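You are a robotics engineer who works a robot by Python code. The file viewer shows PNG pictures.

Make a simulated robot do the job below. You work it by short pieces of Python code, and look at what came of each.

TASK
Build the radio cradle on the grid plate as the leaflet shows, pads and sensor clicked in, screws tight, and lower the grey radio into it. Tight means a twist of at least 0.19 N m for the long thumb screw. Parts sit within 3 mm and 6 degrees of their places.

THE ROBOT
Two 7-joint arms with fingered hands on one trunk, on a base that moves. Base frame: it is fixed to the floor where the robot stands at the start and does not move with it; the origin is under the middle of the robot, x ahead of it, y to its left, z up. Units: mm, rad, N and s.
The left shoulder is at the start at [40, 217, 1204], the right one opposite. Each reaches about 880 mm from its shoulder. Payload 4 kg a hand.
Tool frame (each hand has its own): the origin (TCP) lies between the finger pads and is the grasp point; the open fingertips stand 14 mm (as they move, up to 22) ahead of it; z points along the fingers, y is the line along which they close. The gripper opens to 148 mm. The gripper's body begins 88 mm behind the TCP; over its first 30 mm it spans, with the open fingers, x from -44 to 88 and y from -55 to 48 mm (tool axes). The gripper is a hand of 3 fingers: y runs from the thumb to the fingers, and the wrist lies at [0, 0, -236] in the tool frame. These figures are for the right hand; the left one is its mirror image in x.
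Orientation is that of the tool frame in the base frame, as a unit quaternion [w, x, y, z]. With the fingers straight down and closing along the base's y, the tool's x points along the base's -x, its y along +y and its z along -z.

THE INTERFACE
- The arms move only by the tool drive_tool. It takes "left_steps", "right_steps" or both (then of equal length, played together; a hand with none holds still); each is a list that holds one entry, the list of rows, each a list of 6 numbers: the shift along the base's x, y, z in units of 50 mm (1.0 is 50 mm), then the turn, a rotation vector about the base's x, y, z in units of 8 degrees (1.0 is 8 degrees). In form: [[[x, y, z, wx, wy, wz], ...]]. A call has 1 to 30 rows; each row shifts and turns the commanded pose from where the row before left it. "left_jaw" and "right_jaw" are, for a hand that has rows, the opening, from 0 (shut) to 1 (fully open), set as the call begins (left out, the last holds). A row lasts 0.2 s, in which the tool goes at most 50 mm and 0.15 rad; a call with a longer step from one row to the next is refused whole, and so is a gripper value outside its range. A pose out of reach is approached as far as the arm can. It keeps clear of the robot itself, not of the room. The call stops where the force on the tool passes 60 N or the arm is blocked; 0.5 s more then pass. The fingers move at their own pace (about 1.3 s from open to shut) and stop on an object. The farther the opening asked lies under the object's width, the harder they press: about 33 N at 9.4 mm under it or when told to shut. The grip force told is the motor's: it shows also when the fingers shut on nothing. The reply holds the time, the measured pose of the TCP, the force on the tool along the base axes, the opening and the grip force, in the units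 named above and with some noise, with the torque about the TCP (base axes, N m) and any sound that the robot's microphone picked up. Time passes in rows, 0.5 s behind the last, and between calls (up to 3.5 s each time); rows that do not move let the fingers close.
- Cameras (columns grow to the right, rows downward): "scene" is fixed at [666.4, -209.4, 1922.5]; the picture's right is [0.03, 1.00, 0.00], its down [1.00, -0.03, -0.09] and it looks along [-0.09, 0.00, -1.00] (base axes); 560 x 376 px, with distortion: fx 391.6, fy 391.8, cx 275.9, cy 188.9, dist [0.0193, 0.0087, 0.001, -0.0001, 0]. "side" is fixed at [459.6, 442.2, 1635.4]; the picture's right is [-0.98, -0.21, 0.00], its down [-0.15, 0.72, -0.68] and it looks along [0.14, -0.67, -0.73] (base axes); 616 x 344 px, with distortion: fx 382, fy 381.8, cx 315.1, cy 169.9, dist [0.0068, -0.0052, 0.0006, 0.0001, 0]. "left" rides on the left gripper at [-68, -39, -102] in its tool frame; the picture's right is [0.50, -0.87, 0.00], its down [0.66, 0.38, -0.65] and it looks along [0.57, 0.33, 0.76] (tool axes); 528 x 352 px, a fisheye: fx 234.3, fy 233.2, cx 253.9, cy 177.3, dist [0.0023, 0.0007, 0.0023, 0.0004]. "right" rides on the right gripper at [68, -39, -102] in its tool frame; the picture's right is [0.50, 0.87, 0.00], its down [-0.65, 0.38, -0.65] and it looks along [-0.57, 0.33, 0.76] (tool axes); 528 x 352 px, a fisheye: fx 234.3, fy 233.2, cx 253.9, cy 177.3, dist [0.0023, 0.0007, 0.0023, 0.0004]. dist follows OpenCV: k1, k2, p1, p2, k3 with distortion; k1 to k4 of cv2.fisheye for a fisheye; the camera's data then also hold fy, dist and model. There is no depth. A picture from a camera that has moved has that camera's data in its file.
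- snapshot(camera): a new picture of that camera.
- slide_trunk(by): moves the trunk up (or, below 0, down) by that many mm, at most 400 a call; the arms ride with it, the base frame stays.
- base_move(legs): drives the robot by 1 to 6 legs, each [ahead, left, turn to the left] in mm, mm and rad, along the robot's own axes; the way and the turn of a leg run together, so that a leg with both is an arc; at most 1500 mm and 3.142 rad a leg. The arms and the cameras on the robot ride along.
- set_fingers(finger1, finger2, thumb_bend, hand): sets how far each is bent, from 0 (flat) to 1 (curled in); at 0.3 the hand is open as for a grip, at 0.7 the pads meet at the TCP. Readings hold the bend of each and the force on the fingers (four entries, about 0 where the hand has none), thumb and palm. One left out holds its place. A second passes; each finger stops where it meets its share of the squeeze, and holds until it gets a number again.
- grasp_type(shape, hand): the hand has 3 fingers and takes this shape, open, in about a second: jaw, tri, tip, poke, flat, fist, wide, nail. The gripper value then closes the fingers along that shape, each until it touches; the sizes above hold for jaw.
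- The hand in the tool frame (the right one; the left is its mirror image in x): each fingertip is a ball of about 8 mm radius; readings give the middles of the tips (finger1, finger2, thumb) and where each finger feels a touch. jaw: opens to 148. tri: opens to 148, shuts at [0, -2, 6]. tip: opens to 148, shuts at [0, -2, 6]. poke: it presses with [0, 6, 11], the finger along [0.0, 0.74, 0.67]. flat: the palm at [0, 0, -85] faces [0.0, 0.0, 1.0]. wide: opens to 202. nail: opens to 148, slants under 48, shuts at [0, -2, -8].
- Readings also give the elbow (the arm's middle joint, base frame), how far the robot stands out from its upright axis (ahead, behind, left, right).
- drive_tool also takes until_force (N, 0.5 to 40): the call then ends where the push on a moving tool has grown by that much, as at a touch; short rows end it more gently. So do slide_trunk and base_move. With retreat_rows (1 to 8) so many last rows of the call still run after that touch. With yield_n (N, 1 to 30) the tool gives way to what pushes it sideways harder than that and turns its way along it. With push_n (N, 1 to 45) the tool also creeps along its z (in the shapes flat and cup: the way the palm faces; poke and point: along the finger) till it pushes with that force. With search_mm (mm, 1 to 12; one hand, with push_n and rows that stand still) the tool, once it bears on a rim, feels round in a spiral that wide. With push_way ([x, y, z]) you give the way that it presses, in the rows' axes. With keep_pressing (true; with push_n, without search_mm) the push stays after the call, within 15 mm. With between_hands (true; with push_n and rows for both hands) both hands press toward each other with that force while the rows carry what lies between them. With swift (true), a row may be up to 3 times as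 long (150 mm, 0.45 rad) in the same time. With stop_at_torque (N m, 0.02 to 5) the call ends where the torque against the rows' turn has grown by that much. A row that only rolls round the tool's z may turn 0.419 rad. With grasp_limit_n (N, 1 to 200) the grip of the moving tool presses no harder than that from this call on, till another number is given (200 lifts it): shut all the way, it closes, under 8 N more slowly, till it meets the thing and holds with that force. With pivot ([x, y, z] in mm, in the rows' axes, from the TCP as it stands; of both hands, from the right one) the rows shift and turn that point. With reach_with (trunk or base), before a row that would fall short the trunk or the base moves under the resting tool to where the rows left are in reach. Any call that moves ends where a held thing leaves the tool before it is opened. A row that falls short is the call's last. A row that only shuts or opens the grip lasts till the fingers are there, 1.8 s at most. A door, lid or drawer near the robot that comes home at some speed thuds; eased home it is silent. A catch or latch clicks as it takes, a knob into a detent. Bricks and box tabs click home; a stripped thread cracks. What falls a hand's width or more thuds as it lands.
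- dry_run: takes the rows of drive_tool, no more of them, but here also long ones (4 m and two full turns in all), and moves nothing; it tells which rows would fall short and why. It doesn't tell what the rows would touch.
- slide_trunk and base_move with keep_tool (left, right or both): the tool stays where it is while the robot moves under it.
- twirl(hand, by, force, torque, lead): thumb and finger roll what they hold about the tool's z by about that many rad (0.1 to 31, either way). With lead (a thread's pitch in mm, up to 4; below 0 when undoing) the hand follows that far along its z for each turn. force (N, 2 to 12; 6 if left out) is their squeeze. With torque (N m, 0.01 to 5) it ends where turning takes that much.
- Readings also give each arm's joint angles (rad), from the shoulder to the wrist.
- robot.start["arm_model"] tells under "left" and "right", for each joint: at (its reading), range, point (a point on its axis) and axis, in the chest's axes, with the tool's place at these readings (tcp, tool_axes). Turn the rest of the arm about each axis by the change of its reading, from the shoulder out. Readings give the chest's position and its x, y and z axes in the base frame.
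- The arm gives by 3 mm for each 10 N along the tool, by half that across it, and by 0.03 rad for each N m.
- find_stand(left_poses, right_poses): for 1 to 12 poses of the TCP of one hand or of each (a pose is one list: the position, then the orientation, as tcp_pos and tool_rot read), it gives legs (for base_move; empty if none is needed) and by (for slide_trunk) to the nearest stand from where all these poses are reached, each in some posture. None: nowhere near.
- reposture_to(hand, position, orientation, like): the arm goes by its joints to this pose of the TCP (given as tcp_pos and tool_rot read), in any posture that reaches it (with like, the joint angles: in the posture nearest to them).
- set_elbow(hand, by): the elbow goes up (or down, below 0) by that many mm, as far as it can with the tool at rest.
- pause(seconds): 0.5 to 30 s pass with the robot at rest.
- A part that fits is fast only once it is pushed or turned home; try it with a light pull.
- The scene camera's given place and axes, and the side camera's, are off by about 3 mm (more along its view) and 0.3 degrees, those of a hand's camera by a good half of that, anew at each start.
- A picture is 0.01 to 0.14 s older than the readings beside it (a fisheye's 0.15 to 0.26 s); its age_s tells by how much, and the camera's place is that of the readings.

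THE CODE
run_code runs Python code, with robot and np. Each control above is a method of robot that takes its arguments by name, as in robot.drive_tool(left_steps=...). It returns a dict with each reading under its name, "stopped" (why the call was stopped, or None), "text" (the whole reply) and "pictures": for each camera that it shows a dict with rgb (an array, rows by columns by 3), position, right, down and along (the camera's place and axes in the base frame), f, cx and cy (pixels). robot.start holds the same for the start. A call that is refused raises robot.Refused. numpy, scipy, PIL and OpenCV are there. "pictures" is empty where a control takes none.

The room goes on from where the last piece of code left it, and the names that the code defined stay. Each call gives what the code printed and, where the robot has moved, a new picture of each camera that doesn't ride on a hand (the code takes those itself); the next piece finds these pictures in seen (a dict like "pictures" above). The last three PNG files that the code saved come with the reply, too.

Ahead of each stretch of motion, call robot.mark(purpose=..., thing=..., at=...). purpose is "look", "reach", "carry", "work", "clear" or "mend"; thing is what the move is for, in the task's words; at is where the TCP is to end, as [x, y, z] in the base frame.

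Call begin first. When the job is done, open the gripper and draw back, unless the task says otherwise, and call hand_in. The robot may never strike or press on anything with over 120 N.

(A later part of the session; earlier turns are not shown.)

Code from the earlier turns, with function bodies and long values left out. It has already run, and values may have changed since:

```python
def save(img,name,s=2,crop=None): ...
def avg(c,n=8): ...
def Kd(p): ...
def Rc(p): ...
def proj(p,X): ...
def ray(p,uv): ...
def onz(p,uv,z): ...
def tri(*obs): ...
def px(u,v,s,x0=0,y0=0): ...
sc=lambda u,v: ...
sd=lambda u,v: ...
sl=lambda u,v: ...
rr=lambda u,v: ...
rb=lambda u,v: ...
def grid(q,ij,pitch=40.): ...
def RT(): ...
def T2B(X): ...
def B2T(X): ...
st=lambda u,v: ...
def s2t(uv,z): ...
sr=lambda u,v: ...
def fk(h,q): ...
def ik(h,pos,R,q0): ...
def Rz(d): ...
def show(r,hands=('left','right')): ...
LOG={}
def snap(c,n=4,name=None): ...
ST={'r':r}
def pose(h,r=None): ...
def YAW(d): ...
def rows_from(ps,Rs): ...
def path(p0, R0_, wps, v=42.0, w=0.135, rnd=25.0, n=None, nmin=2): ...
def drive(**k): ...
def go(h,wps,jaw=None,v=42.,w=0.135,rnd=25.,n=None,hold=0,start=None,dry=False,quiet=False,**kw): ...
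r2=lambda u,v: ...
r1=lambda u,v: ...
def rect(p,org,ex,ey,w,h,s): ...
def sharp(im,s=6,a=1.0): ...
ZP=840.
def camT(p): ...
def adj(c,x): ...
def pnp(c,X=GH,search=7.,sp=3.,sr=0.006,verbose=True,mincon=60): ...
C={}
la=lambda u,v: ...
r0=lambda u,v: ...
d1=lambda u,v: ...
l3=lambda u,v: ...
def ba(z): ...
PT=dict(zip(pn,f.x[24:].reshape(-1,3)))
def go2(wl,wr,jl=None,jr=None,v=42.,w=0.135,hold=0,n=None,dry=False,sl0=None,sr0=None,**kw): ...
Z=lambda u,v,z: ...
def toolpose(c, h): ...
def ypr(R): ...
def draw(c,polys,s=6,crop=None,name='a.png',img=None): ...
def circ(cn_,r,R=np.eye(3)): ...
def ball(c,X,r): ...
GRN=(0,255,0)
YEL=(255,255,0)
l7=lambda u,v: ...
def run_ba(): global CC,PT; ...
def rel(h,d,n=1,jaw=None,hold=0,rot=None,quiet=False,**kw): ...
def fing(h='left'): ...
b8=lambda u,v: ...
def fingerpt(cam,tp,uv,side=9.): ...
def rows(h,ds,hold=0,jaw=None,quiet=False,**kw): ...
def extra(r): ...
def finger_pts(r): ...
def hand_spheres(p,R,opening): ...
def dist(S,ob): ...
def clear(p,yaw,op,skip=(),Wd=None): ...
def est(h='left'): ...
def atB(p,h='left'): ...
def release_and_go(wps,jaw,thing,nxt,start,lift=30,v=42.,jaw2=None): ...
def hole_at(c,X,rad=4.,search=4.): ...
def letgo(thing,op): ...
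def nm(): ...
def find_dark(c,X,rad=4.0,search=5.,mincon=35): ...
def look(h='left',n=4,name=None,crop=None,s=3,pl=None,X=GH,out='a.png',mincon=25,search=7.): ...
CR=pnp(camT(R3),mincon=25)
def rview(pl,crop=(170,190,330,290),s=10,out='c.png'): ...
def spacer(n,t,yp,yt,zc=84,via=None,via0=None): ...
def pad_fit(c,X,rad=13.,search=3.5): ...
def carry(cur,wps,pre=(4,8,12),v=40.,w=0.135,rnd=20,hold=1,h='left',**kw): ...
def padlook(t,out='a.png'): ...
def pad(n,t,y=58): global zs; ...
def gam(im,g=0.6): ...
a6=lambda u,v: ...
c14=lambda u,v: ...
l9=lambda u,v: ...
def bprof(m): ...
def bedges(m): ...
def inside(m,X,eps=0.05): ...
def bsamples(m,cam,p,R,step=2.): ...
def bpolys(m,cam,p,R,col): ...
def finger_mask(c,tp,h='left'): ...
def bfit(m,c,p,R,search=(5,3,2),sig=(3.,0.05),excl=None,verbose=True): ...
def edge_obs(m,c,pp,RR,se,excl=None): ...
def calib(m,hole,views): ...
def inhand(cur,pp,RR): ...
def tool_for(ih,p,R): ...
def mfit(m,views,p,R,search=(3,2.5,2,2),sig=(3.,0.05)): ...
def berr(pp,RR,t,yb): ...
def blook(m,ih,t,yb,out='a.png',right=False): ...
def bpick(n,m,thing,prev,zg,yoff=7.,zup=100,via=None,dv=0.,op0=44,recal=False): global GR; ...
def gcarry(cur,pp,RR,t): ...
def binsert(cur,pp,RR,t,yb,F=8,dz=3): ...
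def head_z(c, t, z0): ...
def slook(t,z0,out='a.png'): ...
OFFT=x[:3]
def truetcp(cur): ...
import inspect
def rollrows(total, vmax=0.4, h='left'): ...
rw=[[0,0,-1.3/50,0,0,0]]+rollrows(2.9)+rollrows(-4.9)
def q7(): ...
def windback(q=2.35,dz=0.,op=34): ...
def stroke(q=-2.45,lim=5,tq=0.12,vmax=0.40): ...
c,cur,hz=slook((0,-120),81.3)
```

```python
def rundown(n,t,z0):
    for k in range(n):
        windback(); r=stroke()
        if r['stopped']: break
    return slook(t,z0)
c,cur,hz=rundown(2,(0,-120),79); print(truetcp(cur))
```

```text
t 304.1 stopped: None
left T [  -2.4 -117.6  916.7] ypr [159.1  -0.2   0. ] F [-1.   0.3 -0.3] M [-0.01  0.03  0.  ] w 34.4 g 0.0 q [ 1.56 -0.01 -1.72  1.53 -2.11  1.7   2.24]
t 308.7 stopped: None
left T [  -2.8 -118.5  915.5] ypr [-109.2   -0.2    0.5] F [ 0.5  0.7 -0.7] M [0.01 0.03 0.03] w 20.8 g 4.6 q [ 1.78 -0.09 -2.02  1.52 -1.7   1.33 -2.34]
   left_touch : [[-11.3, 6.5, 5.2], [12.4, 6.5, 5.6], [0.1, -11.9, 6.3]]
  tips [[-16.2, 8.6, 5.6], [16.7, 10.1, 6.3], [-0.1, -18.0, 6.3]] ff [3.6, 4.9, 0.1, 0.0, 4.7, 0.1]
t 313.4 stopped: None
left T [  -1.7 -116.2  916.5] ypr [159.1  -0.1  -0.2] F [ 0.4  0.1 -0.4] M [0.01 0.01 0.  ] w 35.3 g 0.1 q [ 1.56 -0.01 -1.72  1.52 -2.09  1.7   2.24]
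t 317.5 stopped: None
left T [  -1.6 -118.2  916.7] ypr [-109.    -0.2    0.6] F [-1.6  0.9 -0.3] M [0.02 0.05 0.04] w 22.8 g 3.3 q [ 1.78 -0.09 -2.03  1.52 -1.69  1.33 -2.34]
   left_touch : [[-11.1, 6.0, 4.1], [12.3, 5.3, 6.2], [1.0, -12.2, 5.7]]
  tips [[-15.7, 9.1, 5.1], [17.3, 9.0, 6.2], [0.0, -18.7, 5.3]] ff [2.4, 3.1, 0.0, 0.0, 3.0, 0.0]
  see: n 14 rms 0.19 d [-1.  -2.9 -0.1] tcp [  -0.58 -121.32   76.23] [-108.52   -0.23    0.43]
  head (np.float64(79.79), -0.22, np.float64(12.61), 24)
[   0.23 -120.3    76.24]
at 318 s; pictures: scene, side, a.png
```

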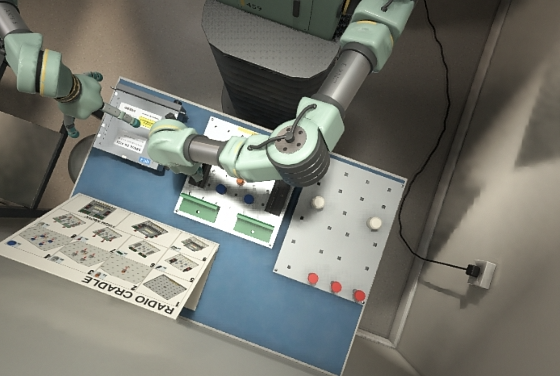

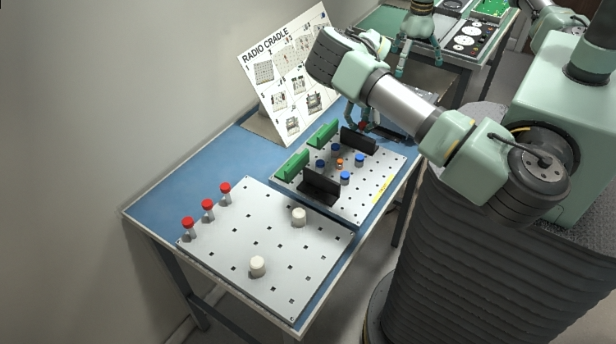

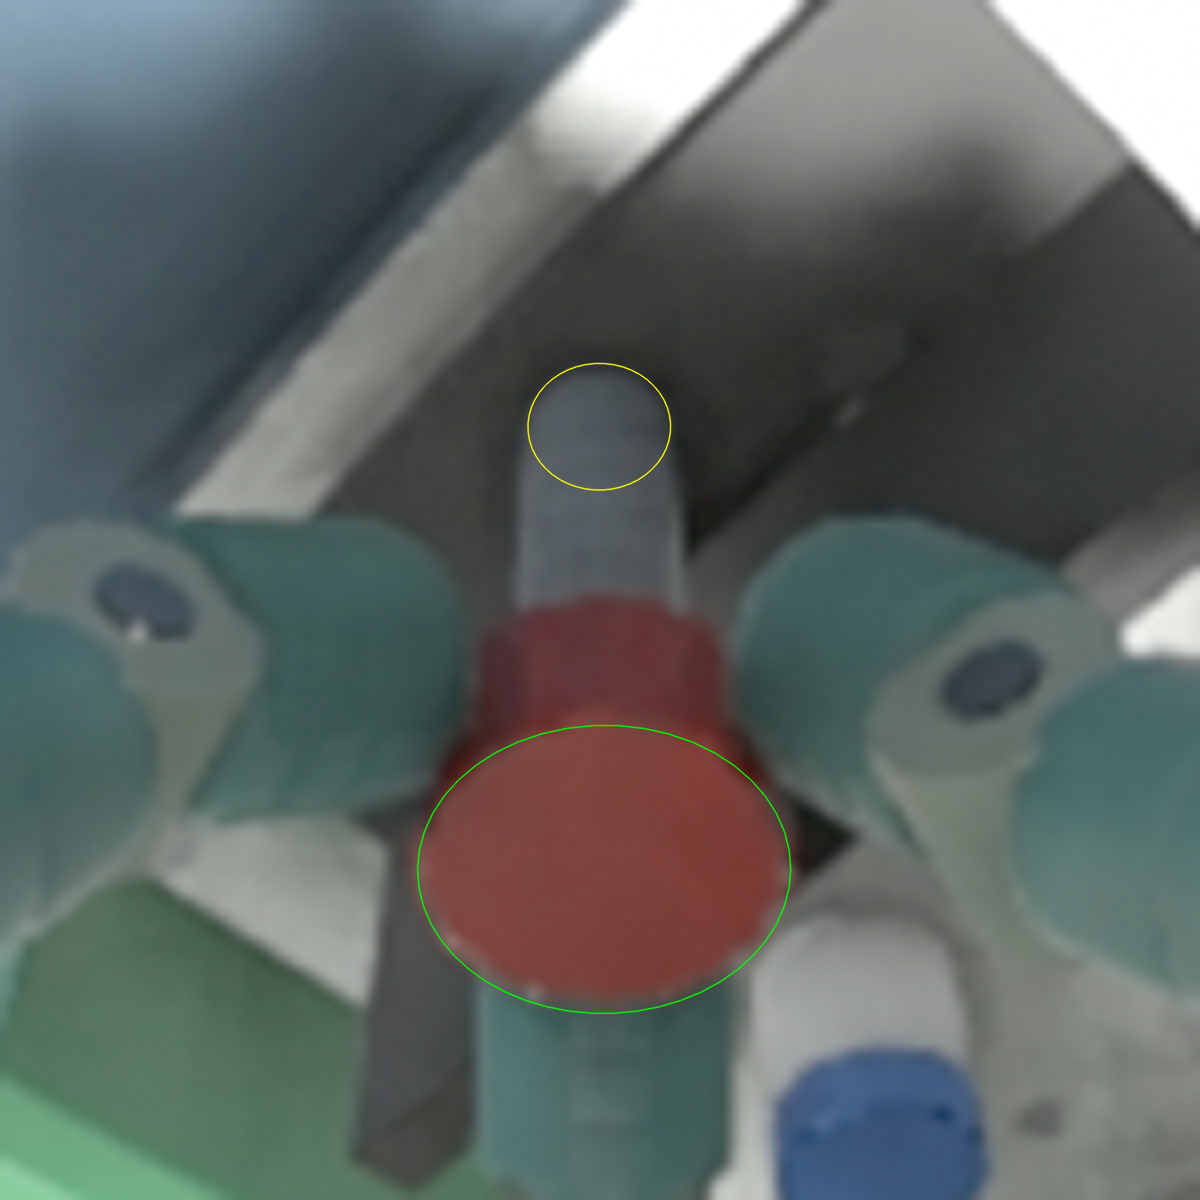

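```python
windback(op=32); r=stroke(lim=8)
c,cur,hz=slook((0,-120),79); print(truetcp(cur))
```

```text
t 321.6 stopped: None
left T [  -1.9 -116.1  916.8] ypr [159.5  -0.2  -0.1] F [-0.6 -0.2  0.6] M [-0.01 -0.02  0.  ] w 31.4 g 0.0 q [ 1.56 -0.01 -1.73  1.53 -2.1   1.69  2.25]
t 325.7 stopped: None
left T [  -1.7 -118.   915.9] ypr [-109.5    0.     0.3] F [-0.3 -1.9  0. ] M [-0.03 -0.    0.02] w 22.0 g 8.1 q [ 1.78 -0.09 -2.03  1.52 -1.69  1.32 -2.35]
   left_touch : [[-12.0, 5.8, 6.6], [10.9, 6.2, 5.4], [0.0, -12.6, 5.3]]
  tips [[-16.3, 8.8, 5.8], [15.9, 8.5, 5.1], [-0.4, -17.4, 5.3]] ff [7.0, 5.8, 0.0, 0.0, 6.8, 0.0]
  see: n 14 rms 0.13 d [-0.4 -3.7  0.2] tcp [  -0.99 -120.83   76.03] [-108.96   -0.11    0.27]
  head (np.float64(78.28), 0.38, np.float64(12.55), 22)
[  -0.17 -119.82   76.03]
at 326 s; pictures: scene, side, a.png
```

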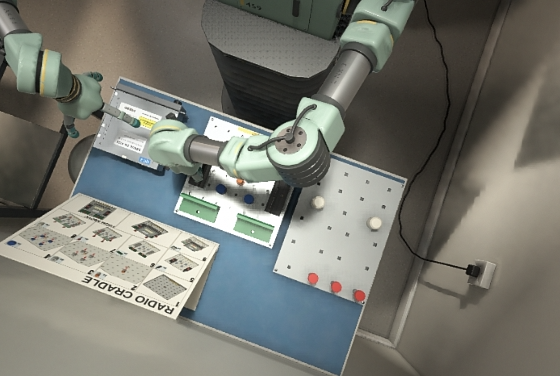

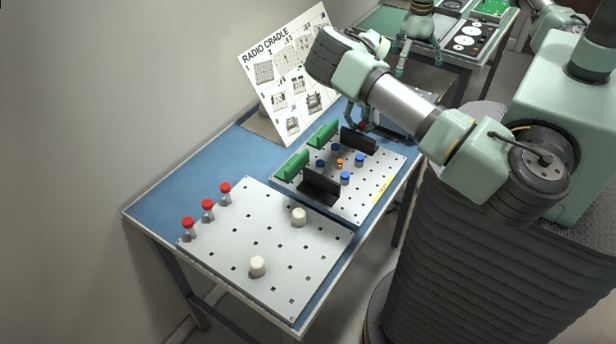

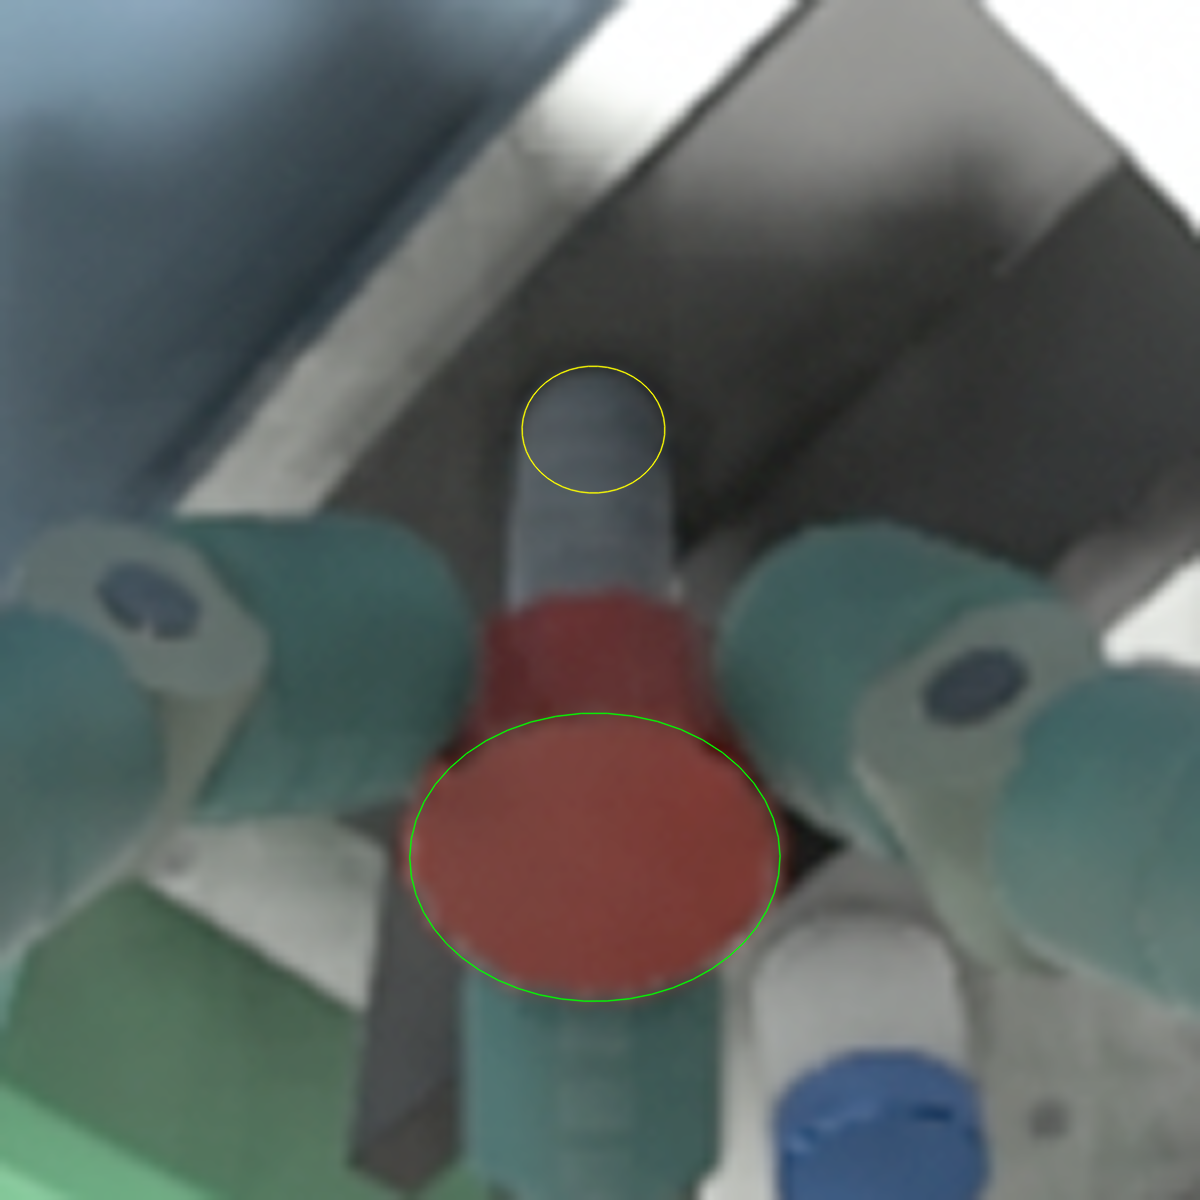

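```python
def tnow(): return pose('left')[0]-[0,0,ZP]+OFFT
def windback(t=None,q=2.35,op=32):
    d=np.zeros(3)
    if t is not None:
        d=np.array(t,float)-tnow(); d=np.where(np.abs(d)>0.6,d*0.7,0)
    rw=[[*map(float,RT()@d/50.),0,0,0]]+rollrows(q-q7())
    r=drive(left_steps=[rw],left_jaw=op/148); show(r,('left',)); return r
def stroke(q=-2.45,lim=8,tq=0.12,vmax=0.40):
    rw=[[0.]*6]+rollrows(q-q7(),vmax)
    r=drive(left_steps=[rw],left_jaw=0.,grasp_limit_n=lim,stop_at_torque=tq); show(r,('left',)); extra(r); return r
def rundown(n,t,z0):
    for k in range(n):
        windback(t); r=stroke()
        if r['stopped']: break
    return slook(t,z0)
c,cur,hz=rundown(2,(0,-120,76.5),77); print(truetcp(cur))
```

```text
t 329.8 stopped: None
left T [  -1.3 -116.2  916.6] ypr [159.4  -0.   -0.1] F [ 0.4 -0.1 -0.3] M [-0.   -0.02 -0.01] w 32.6 g 0.0 q [ 1.57 -0.01 -1.74  1.52 -2.08  1.67  2.25]
t 332.7 stopped: stopped in row 9 (left hand): the torque grew by the amount asked; the commanded pose is now the measured one
left T [  -1.2 -118.5  916.6] ypr [33.1  0.4  0. ] F [-0.4 -2.1 -1. ] M [0.02 0.02 0.04] w 24.6 g 8.1 q [ 1.7  -0.05 -1.92  1.51 -1.82  1.45  0.11]
   left_touch : [[-12.1, 5.7, 4.3], [9.7, 7.4, 5.4], [0.0, -13.4, 4.7]]
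   stopped in row 9 (left hand) : the torque grew by the amount asked; the commanded pose is now the measured one
  no pnp operands could not be broadcast together with shapes (0,2) (0,)  nominal [   0.85 -119.49   76.75] [33.34  0.47 -0.07]
  head (np.float64(77.88), 0.05, np.float64(12.49), 28)
[  -0.41 -119.79   76.76]
at 333 s; pictures: scene, side, a.png
```

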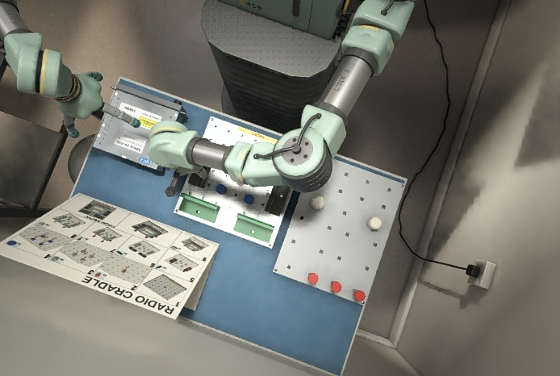

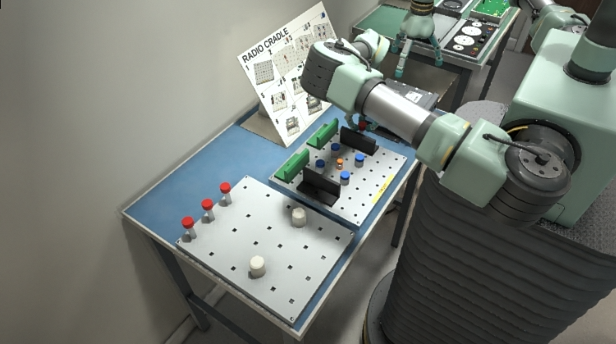

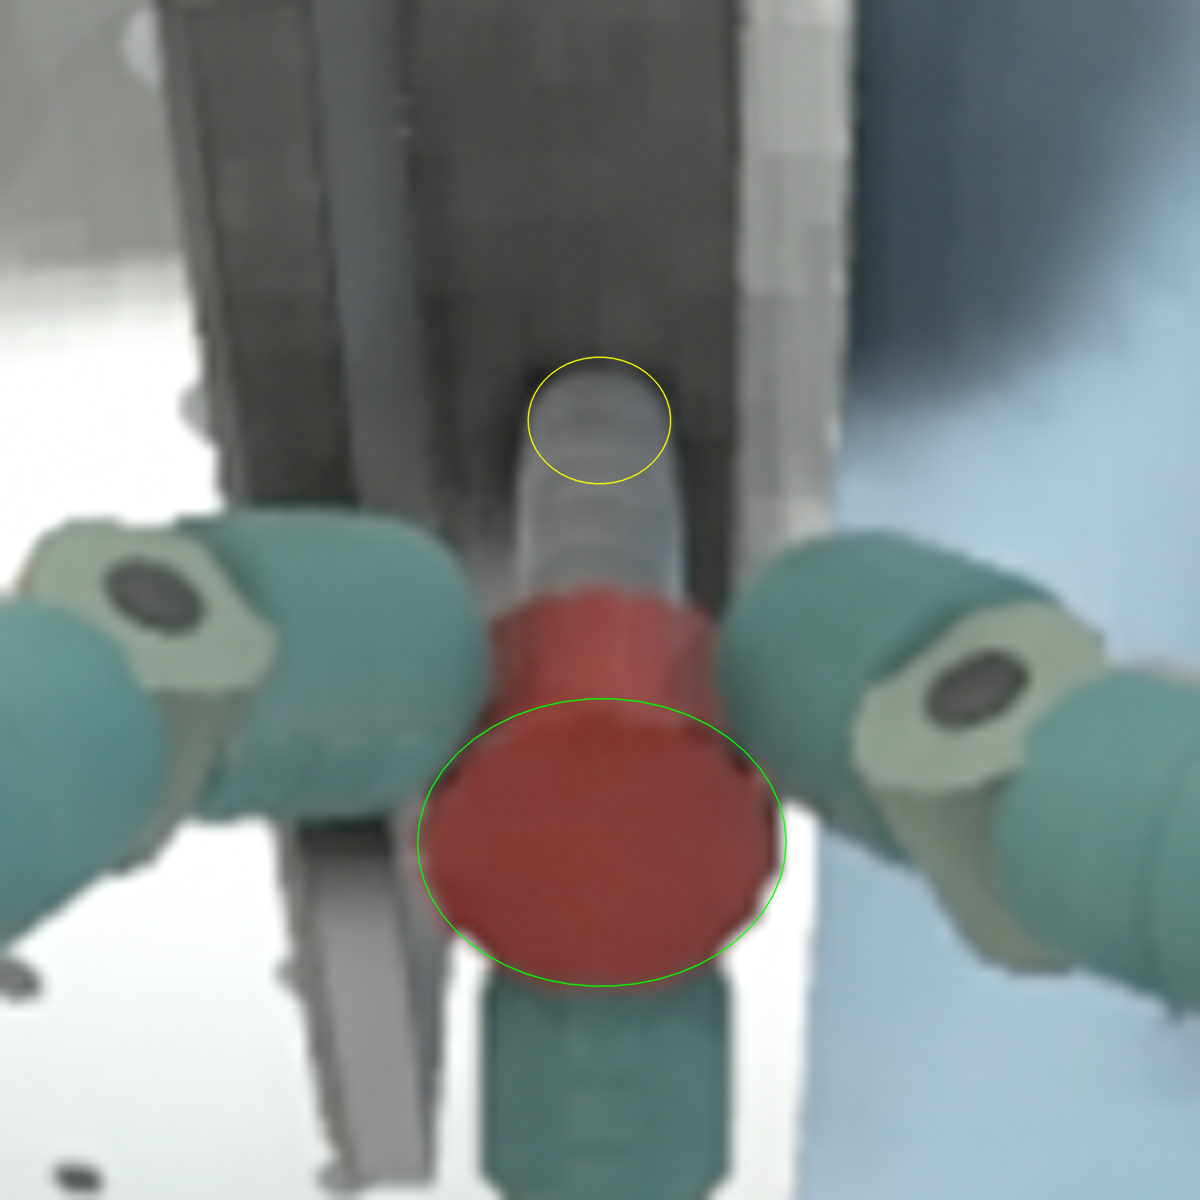

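```python
def tighten(tq=0.24,lim=16,step=0.05,n=26):
    rw=[[0.]*6]+[[0,0,0,0,0,-step/np.radians(8)]]*n
    a=q7(); y0=ypr(pose('left')[1])[0]
    r=drive(left_steps=[rw],left_jaw=0.,grasp_limit_n=lim,stop_at_torque=tq); show(r,('left',)); extra(r); fing(); print('turned',round(ypr(pose('left')[1])[0]-y0,1)); return r
r=tighten()
print(r['text'])
c,cur,hz=slook((0,-120),77.5)
```

```text
t 335.8 stopped: stopped in row 10 (left hand): the torque grew by the amount asked; the commanded pose is now the measured one
left T [  -0.  -117.   915.2] ypr [13.9  0.6  0.3] F [ 1.1 -2.7 -0.5] M [-0.04  0.01  0.25] w 22.9 g 16.2 q [ 1.72 -0.06 -1.94  1.5  -1.79  1.43 -0.24]
   left_touch : [[-10.0, 5.7, 4.7], [13.2, 6.3, 4.7], [0.5, -12.6, 5.6]]
   stopped in row 10 (left hand) : the torque grew by the amount asked; the commanded pose is now the measured one
  tips [[-15.3, 9.7, 5.4], [17.1, 7.5, 5.2], [0.1, -17.6, 5.2]] ff [12.7, 15.0, 0.0, 0.0, 16.5, 0.1]
turned -19.2
clock: 335.8
left_tcp_pos: [502.9, -414.8, 915.2]
left_tool_rot: [-0.004, 0.067, 0.998, 0.004]
left_force: [0.0, -2.9, -0.5]
left_torque: [-0.03, 0.02, 0.25]
left_width: 22.9
left_gripper_force: 16.2
left_shape: tip
left_bend: [0.66, 0.64, 0.64]
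left_finger forces: [12.7, 15.0, 0.0, 0.0, 16.5, 0.1]
left_fingertips: [[-15.3, 9.7, 5.4], [17.1, 7.5, 5.2], [0.1, -17.6, 5.2]]
left_touch: [[-10.0, 5.7, 4.7], [13.2, 6.3, 4.7], [0.5, -12.6, 5.6]]
left_joint angles: [1.716, -0.059, -1.943, 1.503, -1.792, 1.429, -0.236]
left_elbow: [554.3, -156.4, 1250.1]
right_tcp_pos: [391.2, -608.3, 1021.9]
right_tool_rot: [0.001, -0.327, 0.945, 0.005]
right_force: [0.2, -0.2, 0.7]
right_torque: [-0.01, 0.02, -0.02]
right_width: 147.9
right_gripper_force: 0.1
right_shape: jaw
right_bend: [0.3, 0.3, 0.3]
right_finger forces: [0.0, 0.0, 0.0, 0.0, 0.0, 0.1]
right_fingertips: [[70.4, 42.1, 5.4], [-70.6, 41.4, 6.2], [0.3, -81.7, 6.3]]
right_joint angles: [1.651, 1.086, -1.492, 2.056, -2.164, 2.072, 0.798]
right_elbow: [142.9, -735.3, 1227.7]
left joints allow a turn about the tool's z of: [2.618, -3.665]
trunk travel left (down, up): [-379.0, 127.0]
robot x, y, heading: [120.9, -157.9, -0.384]
stands out: [556.0, 276.0, 276.0, 597.0]
chest position: [122.5, -165.1, 1206.9]
chest axes: [[0.9277, -0.3733, -0.0046], [0.3733, 0.9277, 0.0024], [0.0034, -0.0039, 1.0]]
stopped in row 10 (left hand): the torque grew by the amount asked; the commanded pose is now the measured one
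  see: n 11 rms 0.17 d [ 1.4 -1.2  0. ] tcp [   3.03 -120.4    77.18] [13.66  0.58  0.22]
  head (np.float64(76.77), -0.08, np.float64(12.92), 28)
at 336 s; pictures: scene, side, a.png
```

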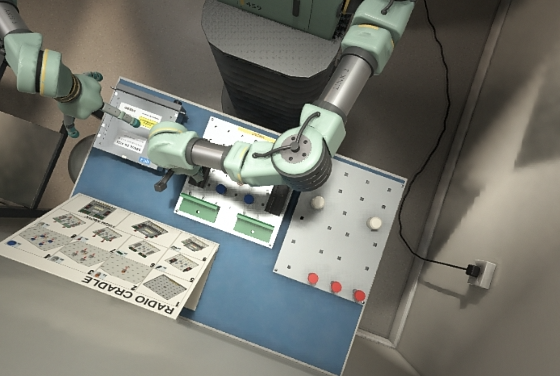

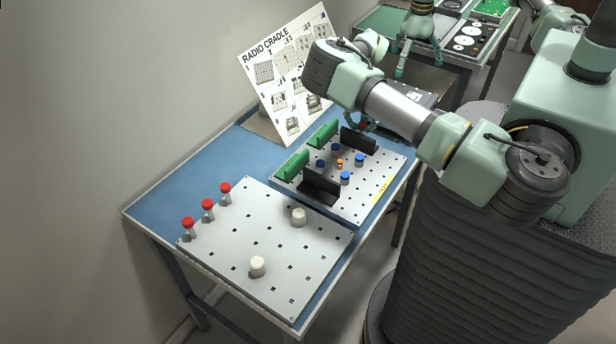

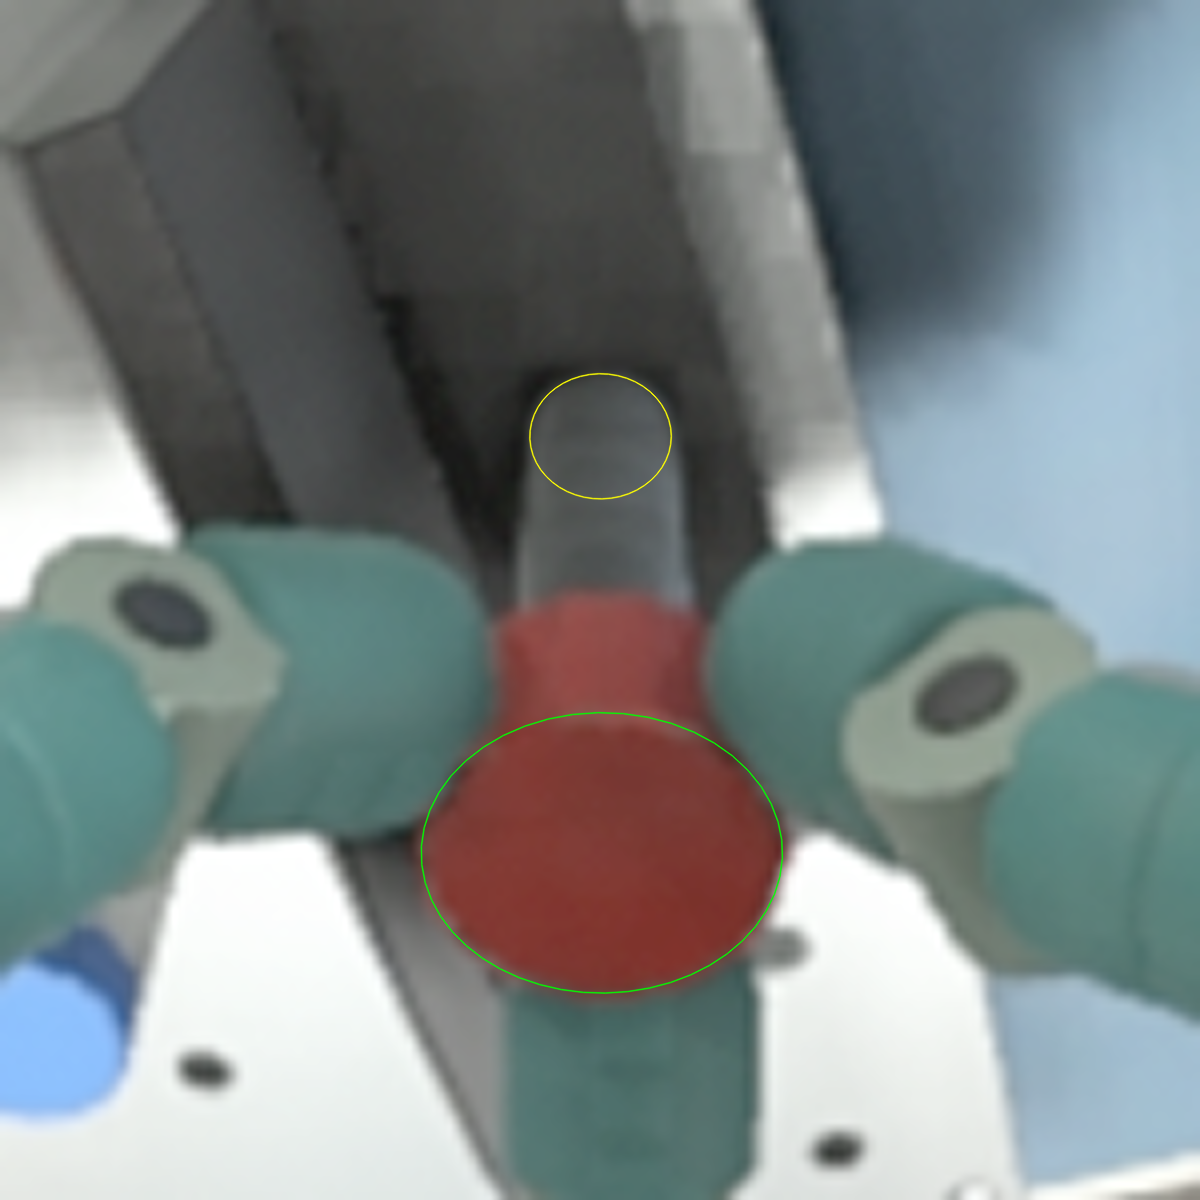

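```python
p=snap('right',10); cr=dict(CR); cr['rgb']=p['rgb']
print(CR['position'])
pl=[(circ([0,-120,9.5],7),YEL),(circ([0,-120,77],12.6),GRN)]
uv=proj(cr,np.array([[0,-120,9.5]]))[0]; print(uv)
x,y=int(uv[0]),int(uv[1])
draw(cr,[],20,(x-30,y-20,x+30,y+40),'b.png',img=gam(cr['rgb']))
draw(cr,pl,20,(x-30,y-20,x+30,y+40),'c.png',img=gam(cr['rgb']))
r=robot.pause(seconds=0.5) if False else None
ts=[robot.snapshot(camera='left')['left_torque'] for i in range(10)]; print(np.mean(ts,0),np.std(ts,0))
```

```text
[ -32.34 -419.1   283.22]
[234.28 202.47]
Traceback (most recent call last):
  File "code74", line 9, in <module>
    ts=[robot.snapshot(camera='left')['left_torque'] for i in range(10)]; print(np.mean(ts,0),np.std(ts,0))
        ~~~~~~~~~~~~~~~~~~~~~~~~~~~~~^^^^^^^^^^^^^^^
KeyError: 'left_torque'
at 336 s; pictures: b.png, c.png
```

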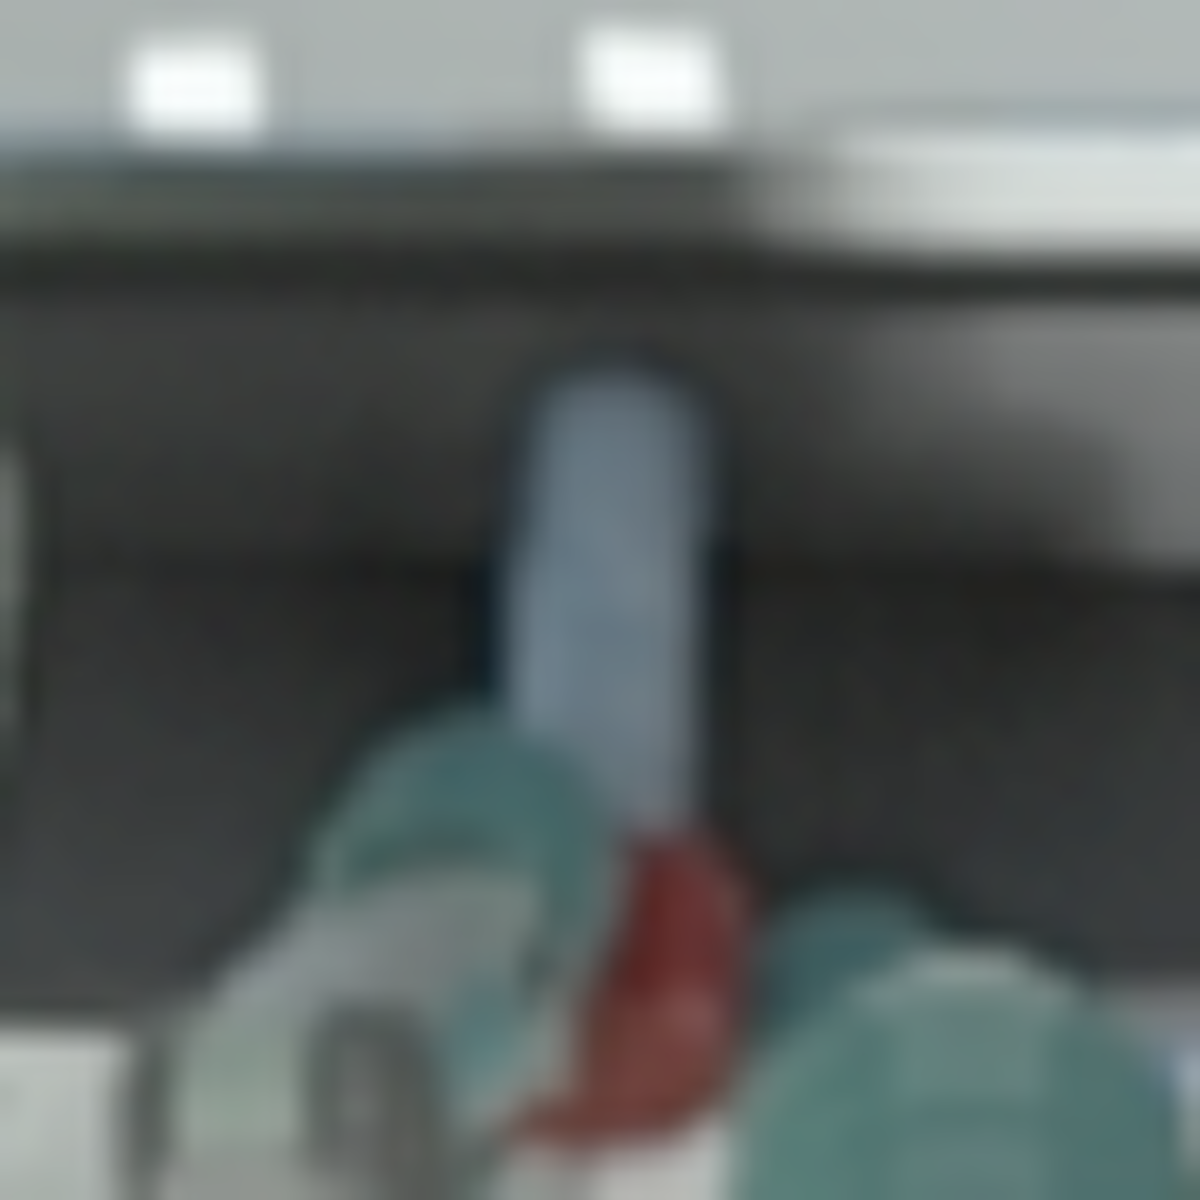

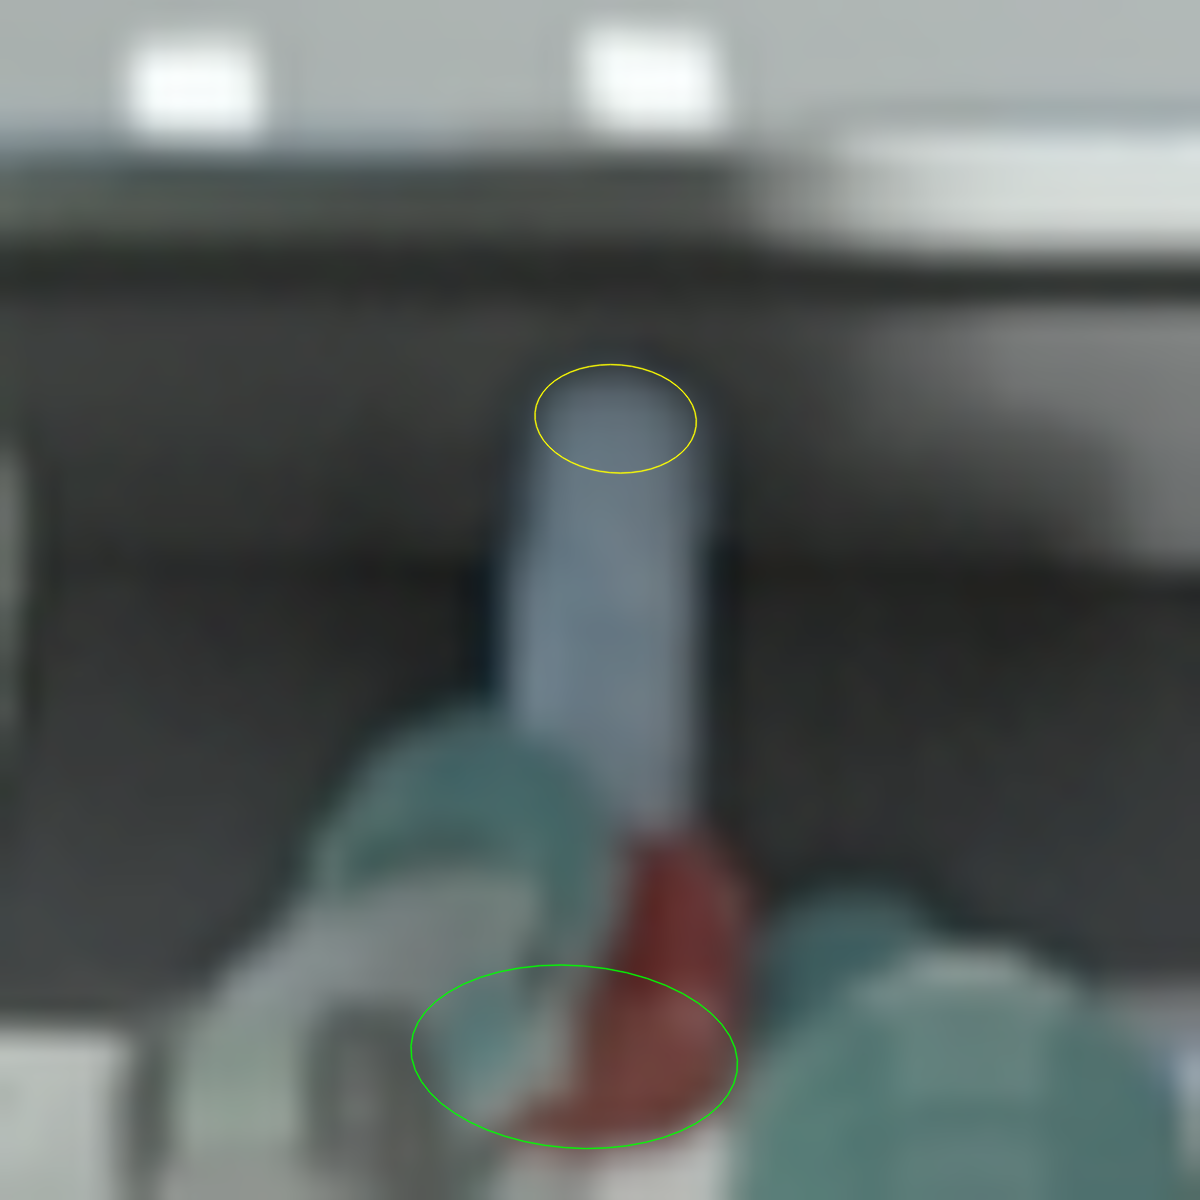

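```python
import types
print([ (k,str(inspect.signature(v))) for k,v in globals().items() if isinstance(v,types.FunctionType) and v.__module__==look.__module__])
print(list(LOG)[-14:])
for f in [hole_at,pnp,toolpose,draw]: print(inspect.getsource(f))
p=tnow()
d=go('left',[(p+[0,0,40],YAW(14)),([174,268.8,118],YAW(120)),([174,268.8,94],YAW(120))],start=(p,pose('left')[1]),dry=True)
d=go('left',[(p+[0,0,40],YAW(14)),([174,268.8,118],YAW(120)),([174,268.8,94],YAW(120)),([0,120,150],YAW(210))],start=(p,pose('left')[1]),dry=True,v=100,w=0.3)
```

```text
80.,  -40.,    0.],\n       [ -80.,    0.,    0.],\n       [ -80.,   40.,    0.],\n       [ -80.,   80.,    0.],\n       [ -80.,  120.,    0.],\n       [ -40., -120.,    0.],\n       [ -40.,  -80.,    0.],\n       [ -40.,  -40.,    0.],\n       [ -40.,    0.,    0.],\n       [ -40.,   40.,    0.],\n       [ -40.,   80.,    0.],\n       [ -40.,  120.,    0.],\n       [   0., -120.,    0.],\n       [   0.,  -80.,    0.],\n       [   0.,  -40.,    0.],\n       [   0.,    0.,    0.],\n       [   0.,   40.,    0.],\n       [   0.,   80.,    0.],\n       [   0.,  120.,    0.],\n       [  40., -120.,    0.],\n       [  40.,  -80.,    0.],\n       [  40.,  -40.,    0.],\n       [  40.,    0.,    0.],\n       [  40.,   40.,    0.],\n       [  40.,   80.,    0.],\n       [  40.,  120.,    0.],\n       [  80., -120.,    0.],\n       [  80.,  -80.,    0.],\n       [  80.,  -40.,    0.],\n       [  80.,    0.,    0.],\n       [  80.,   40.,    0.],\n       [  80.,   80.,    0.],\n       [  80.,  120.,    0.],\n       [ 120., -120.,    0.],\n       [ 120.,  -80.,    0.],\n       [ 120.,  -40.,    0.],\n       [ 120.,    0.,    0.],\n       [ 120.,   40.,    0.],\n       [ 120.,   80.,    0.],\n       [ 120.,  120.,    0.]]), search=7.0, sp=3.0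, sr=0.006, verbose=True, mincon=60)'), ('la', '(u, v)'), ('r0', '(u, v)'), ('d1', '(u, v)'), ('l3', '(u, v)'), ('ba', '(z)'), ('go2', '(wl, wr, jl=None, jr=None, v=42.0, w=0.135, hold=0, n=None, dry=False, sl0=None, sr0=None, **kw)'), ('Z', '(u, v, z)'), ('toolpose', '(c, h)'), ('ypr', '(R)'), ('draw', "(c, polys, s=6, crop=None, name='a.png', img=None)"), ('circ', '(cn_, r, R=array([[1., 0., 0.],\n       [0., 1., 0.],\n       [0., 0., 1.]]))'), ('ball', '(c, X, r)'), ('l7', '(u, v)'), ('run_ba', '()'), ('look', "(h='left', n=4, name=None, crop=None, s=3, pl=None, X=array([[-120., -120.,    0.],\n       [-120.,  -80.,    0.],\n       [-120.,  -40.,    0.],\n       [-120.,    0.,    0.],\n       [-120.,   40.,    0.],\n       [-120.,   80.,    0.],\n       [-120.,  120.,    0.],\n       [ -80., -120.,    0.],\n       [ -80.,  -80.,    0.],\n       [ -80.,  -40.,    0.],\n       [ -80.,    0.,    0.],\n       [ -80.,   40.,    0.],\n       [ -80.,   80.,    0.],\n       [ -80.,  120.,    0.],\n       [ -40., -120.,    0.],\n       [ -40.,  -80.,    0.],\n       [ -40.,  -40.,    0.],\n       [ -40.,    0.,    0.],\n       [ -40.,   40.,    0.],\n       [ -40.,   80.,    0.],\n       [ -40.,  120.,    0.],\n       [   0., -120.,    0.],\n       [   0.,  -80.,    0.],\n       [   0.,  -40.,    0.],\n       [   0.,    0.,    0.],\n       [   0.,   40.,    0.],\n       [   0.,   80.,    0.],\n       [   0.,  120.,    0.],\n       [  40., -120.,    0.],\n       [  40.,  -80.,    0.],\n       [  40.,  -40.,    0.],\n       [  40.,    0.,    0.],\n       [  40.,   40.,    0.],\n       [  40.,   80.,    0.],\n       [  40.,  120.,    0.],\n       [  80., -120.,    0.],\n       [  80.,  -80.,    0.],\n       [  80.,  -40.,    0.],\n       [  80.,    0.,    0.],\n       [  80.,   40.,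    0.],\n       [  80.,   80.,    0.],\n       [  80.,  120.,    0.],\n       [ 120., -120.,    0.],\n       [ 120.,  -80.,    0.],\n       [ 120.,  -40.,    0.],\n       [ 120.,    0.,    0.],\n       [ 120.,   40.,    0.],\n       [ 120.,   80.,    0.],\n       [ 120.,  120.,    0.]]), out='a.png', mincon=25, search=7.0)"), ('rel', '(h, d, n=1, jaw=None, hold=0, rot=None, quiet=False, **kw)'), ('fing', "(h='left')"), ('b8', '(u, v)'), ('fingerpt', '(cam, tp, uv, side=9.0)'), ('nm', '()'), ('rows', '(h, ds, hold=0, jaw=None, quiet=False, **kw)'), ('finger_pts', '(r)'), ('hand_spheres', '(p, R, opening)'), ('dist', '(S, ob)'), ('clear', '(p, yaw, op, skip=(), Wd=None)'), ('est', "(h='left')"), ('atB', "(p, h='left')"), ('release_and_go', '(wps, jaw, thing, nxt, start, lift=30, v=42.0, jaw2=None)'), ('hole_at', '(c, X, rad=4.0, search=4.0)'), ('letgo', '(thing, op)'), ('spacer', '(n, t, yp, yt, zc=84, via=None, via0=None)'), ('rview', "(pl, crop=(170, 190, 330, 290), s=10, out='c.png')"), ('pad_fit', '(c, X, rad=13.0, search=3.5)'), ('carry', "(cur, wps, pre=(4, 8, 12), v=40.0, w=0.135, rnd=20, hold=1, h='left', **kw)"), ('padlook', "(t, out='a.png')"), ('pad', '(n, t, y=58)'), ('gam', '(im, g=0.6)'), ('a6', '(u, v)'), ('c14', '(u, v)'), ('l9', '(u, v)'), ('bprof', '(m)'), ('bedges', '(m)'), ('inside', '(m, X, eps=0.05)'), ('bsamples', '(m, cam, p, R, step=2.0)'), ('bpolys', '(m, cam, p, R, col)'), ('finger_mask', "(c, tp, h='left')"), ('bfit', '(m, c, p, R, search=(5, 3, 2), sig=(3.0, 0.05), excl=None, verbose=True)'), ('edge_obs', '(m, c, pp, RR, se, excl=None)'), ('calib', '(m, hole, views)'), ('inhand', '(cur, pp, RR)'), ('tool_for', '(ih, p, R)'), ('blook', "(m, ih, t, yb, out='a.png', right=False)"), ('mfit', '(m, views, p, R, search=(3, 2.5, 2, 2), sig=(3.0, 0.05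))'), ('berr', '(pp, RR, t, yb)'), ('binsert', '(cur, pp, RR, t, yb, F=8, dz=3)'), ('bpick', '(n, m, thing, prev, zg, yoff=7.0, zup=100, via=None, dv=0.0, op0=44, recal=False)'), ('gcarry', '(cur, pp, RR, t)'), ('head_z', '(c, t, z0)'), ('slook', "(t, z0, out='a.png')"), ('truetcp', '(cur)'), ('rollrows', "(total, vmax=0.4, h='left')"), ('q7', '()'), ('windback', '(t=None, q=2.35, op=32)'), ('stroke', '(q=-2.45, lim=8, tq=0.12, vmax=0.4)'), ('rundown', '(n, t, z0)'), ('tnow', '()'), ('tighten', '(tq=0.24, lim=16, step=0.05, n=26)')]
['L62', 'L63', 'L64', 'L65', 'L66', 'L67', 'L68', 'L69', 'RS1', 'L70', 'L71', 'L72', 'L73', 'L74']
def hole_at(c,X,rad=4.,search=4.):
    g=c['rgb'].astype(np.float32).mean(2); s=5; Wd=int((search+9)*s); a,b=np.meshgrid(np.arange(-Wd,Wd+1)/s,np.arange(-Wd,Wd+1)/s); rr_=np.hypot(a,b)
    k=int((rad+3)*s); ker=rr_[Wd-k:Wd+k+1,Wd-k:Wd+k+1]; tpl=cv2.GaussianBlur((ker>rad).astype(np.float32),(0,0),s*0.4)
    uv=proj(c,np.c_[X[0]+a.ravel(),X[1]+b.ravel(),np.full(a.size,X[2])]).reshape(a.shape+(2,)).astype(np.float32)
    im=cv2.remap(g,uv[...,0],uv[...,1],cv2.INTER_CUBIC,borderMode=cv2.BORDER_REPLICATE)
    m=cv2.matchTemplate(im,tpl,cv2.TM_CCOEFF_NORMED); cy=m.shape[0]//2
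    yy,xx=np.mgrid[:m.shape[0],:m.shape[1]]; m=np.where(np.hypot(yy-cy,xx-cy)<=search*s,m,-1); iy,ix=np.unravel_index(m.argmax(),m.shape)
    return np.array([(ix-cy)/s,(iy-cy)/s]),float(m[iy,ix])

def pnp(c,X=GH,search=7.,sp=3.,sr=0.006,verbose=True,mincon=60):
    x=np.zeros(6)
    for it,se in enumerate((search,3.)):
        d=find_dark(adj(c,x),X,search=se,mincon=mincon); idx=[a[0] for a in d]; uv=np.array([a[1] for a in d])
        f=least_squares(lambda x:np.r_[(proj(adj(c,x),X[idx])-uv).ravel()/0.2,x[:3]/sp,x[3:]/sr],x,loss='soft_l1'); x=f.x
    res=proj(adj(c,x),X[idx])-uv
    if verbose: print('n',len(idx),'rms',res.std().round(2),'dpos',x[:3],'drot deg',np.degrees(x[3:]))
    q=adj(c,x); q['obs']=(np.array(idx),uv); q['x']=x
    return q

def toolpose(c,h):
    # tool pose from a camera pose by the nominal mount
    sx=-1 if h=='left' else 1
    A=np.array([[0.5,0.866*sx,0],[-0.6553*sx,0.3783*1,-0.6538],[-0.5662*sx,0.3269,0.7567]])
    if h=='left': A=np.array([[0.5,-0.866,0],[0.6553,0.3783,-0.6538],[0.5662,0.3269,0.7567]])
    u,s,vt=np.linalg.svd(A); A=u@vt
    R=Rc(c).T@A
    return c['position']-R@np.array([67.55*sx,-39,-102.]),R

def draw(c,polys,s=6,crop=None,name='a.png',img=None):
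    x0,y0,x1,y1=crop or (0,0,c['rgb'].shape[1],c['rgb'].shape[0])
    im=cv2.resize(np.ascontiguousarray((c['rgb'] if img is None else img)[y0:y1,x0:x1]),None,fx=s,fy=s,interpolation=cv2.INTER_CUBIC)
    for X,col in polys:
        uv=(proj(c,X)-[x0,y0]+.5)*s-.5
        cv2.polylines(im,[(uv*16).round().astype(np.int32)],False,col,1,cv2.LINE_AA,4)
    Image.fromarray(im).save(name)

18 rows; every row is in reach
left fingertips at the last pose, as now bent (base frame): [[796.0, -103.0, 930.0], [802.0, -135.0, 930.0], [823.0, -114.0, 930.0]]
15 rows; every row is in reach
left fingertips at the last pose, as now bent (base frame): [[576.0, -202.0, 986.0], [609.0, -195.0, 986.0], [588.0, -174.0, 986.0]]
at 336 s; pictures: scene, side
```

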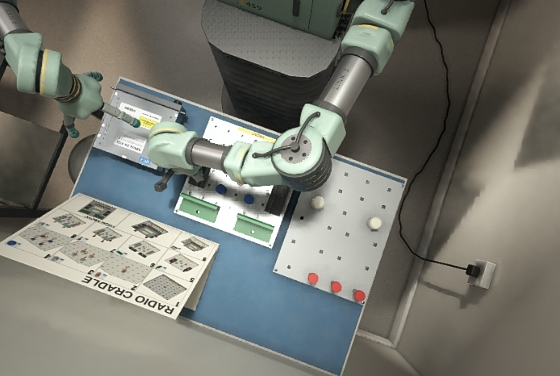

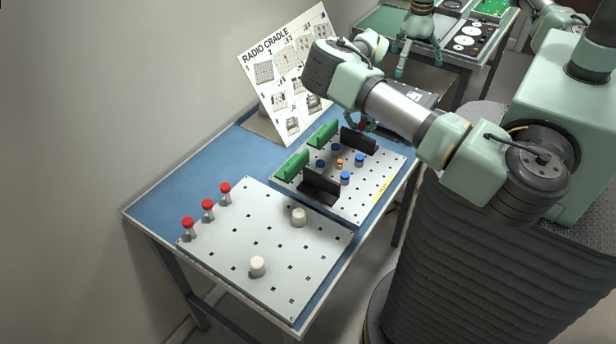

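```python
def screw_reach(n,y=120,zup=42):
    c,cur=letgo('thumb screw',38)
    tg=np.array([*PT[n][:2],94.])
    robot.mark(purpose='reach',thing='thumb screw',at=atB([*tg[:2],67.5]))
    r=go('left',[(cur[0]+[0,0,zup],None),(tg+[0,0,24],YAW(y)),(tg,None)],start=cur,rnd=20,hold=1)
    c,cur=look(name=nm(),out=None); f=pad_fit(c,[*PT[n][:2],66.9],rad=12.6); print('head off',f, 'true',truetcp(cur))
    draw(c,[(circ([*(PT[n][:2]+f[0]),66.9],12.6),GRN)],4,(130,20,380,270),'a.png')
    return c,cur,f
c,cur,f=screw_reach('sc1')
```

```text
see: n 10 rms 0.11 d [ 0.7 -0.8 -0.1] tcp [   2.28 -119.68   76.97] [13.51  0.57  0.3 ]
t 341.8 stopped: None
left T [172.3 272.1 932.5] ypr [119.7  -0.    0.1] F [-0.8  0.7  0.3] M [ 0.02 -0.    0.05] w 37.8 g 0.0 q [ 1.7   0.58 -2.    1.1  -1.76  1.54  0.54]
  see: n 4 rms 0.06 d [-0.   1.2 -0. ] tcp [173.15 271.08  93.47] [119.79  -0.16   0.16]
head off (array([ 1.77, -1.29]), np.float64(12.99), 28) true [173.37 269.8   93.47]
at 342 s; pictures: scene, side, a.png
```

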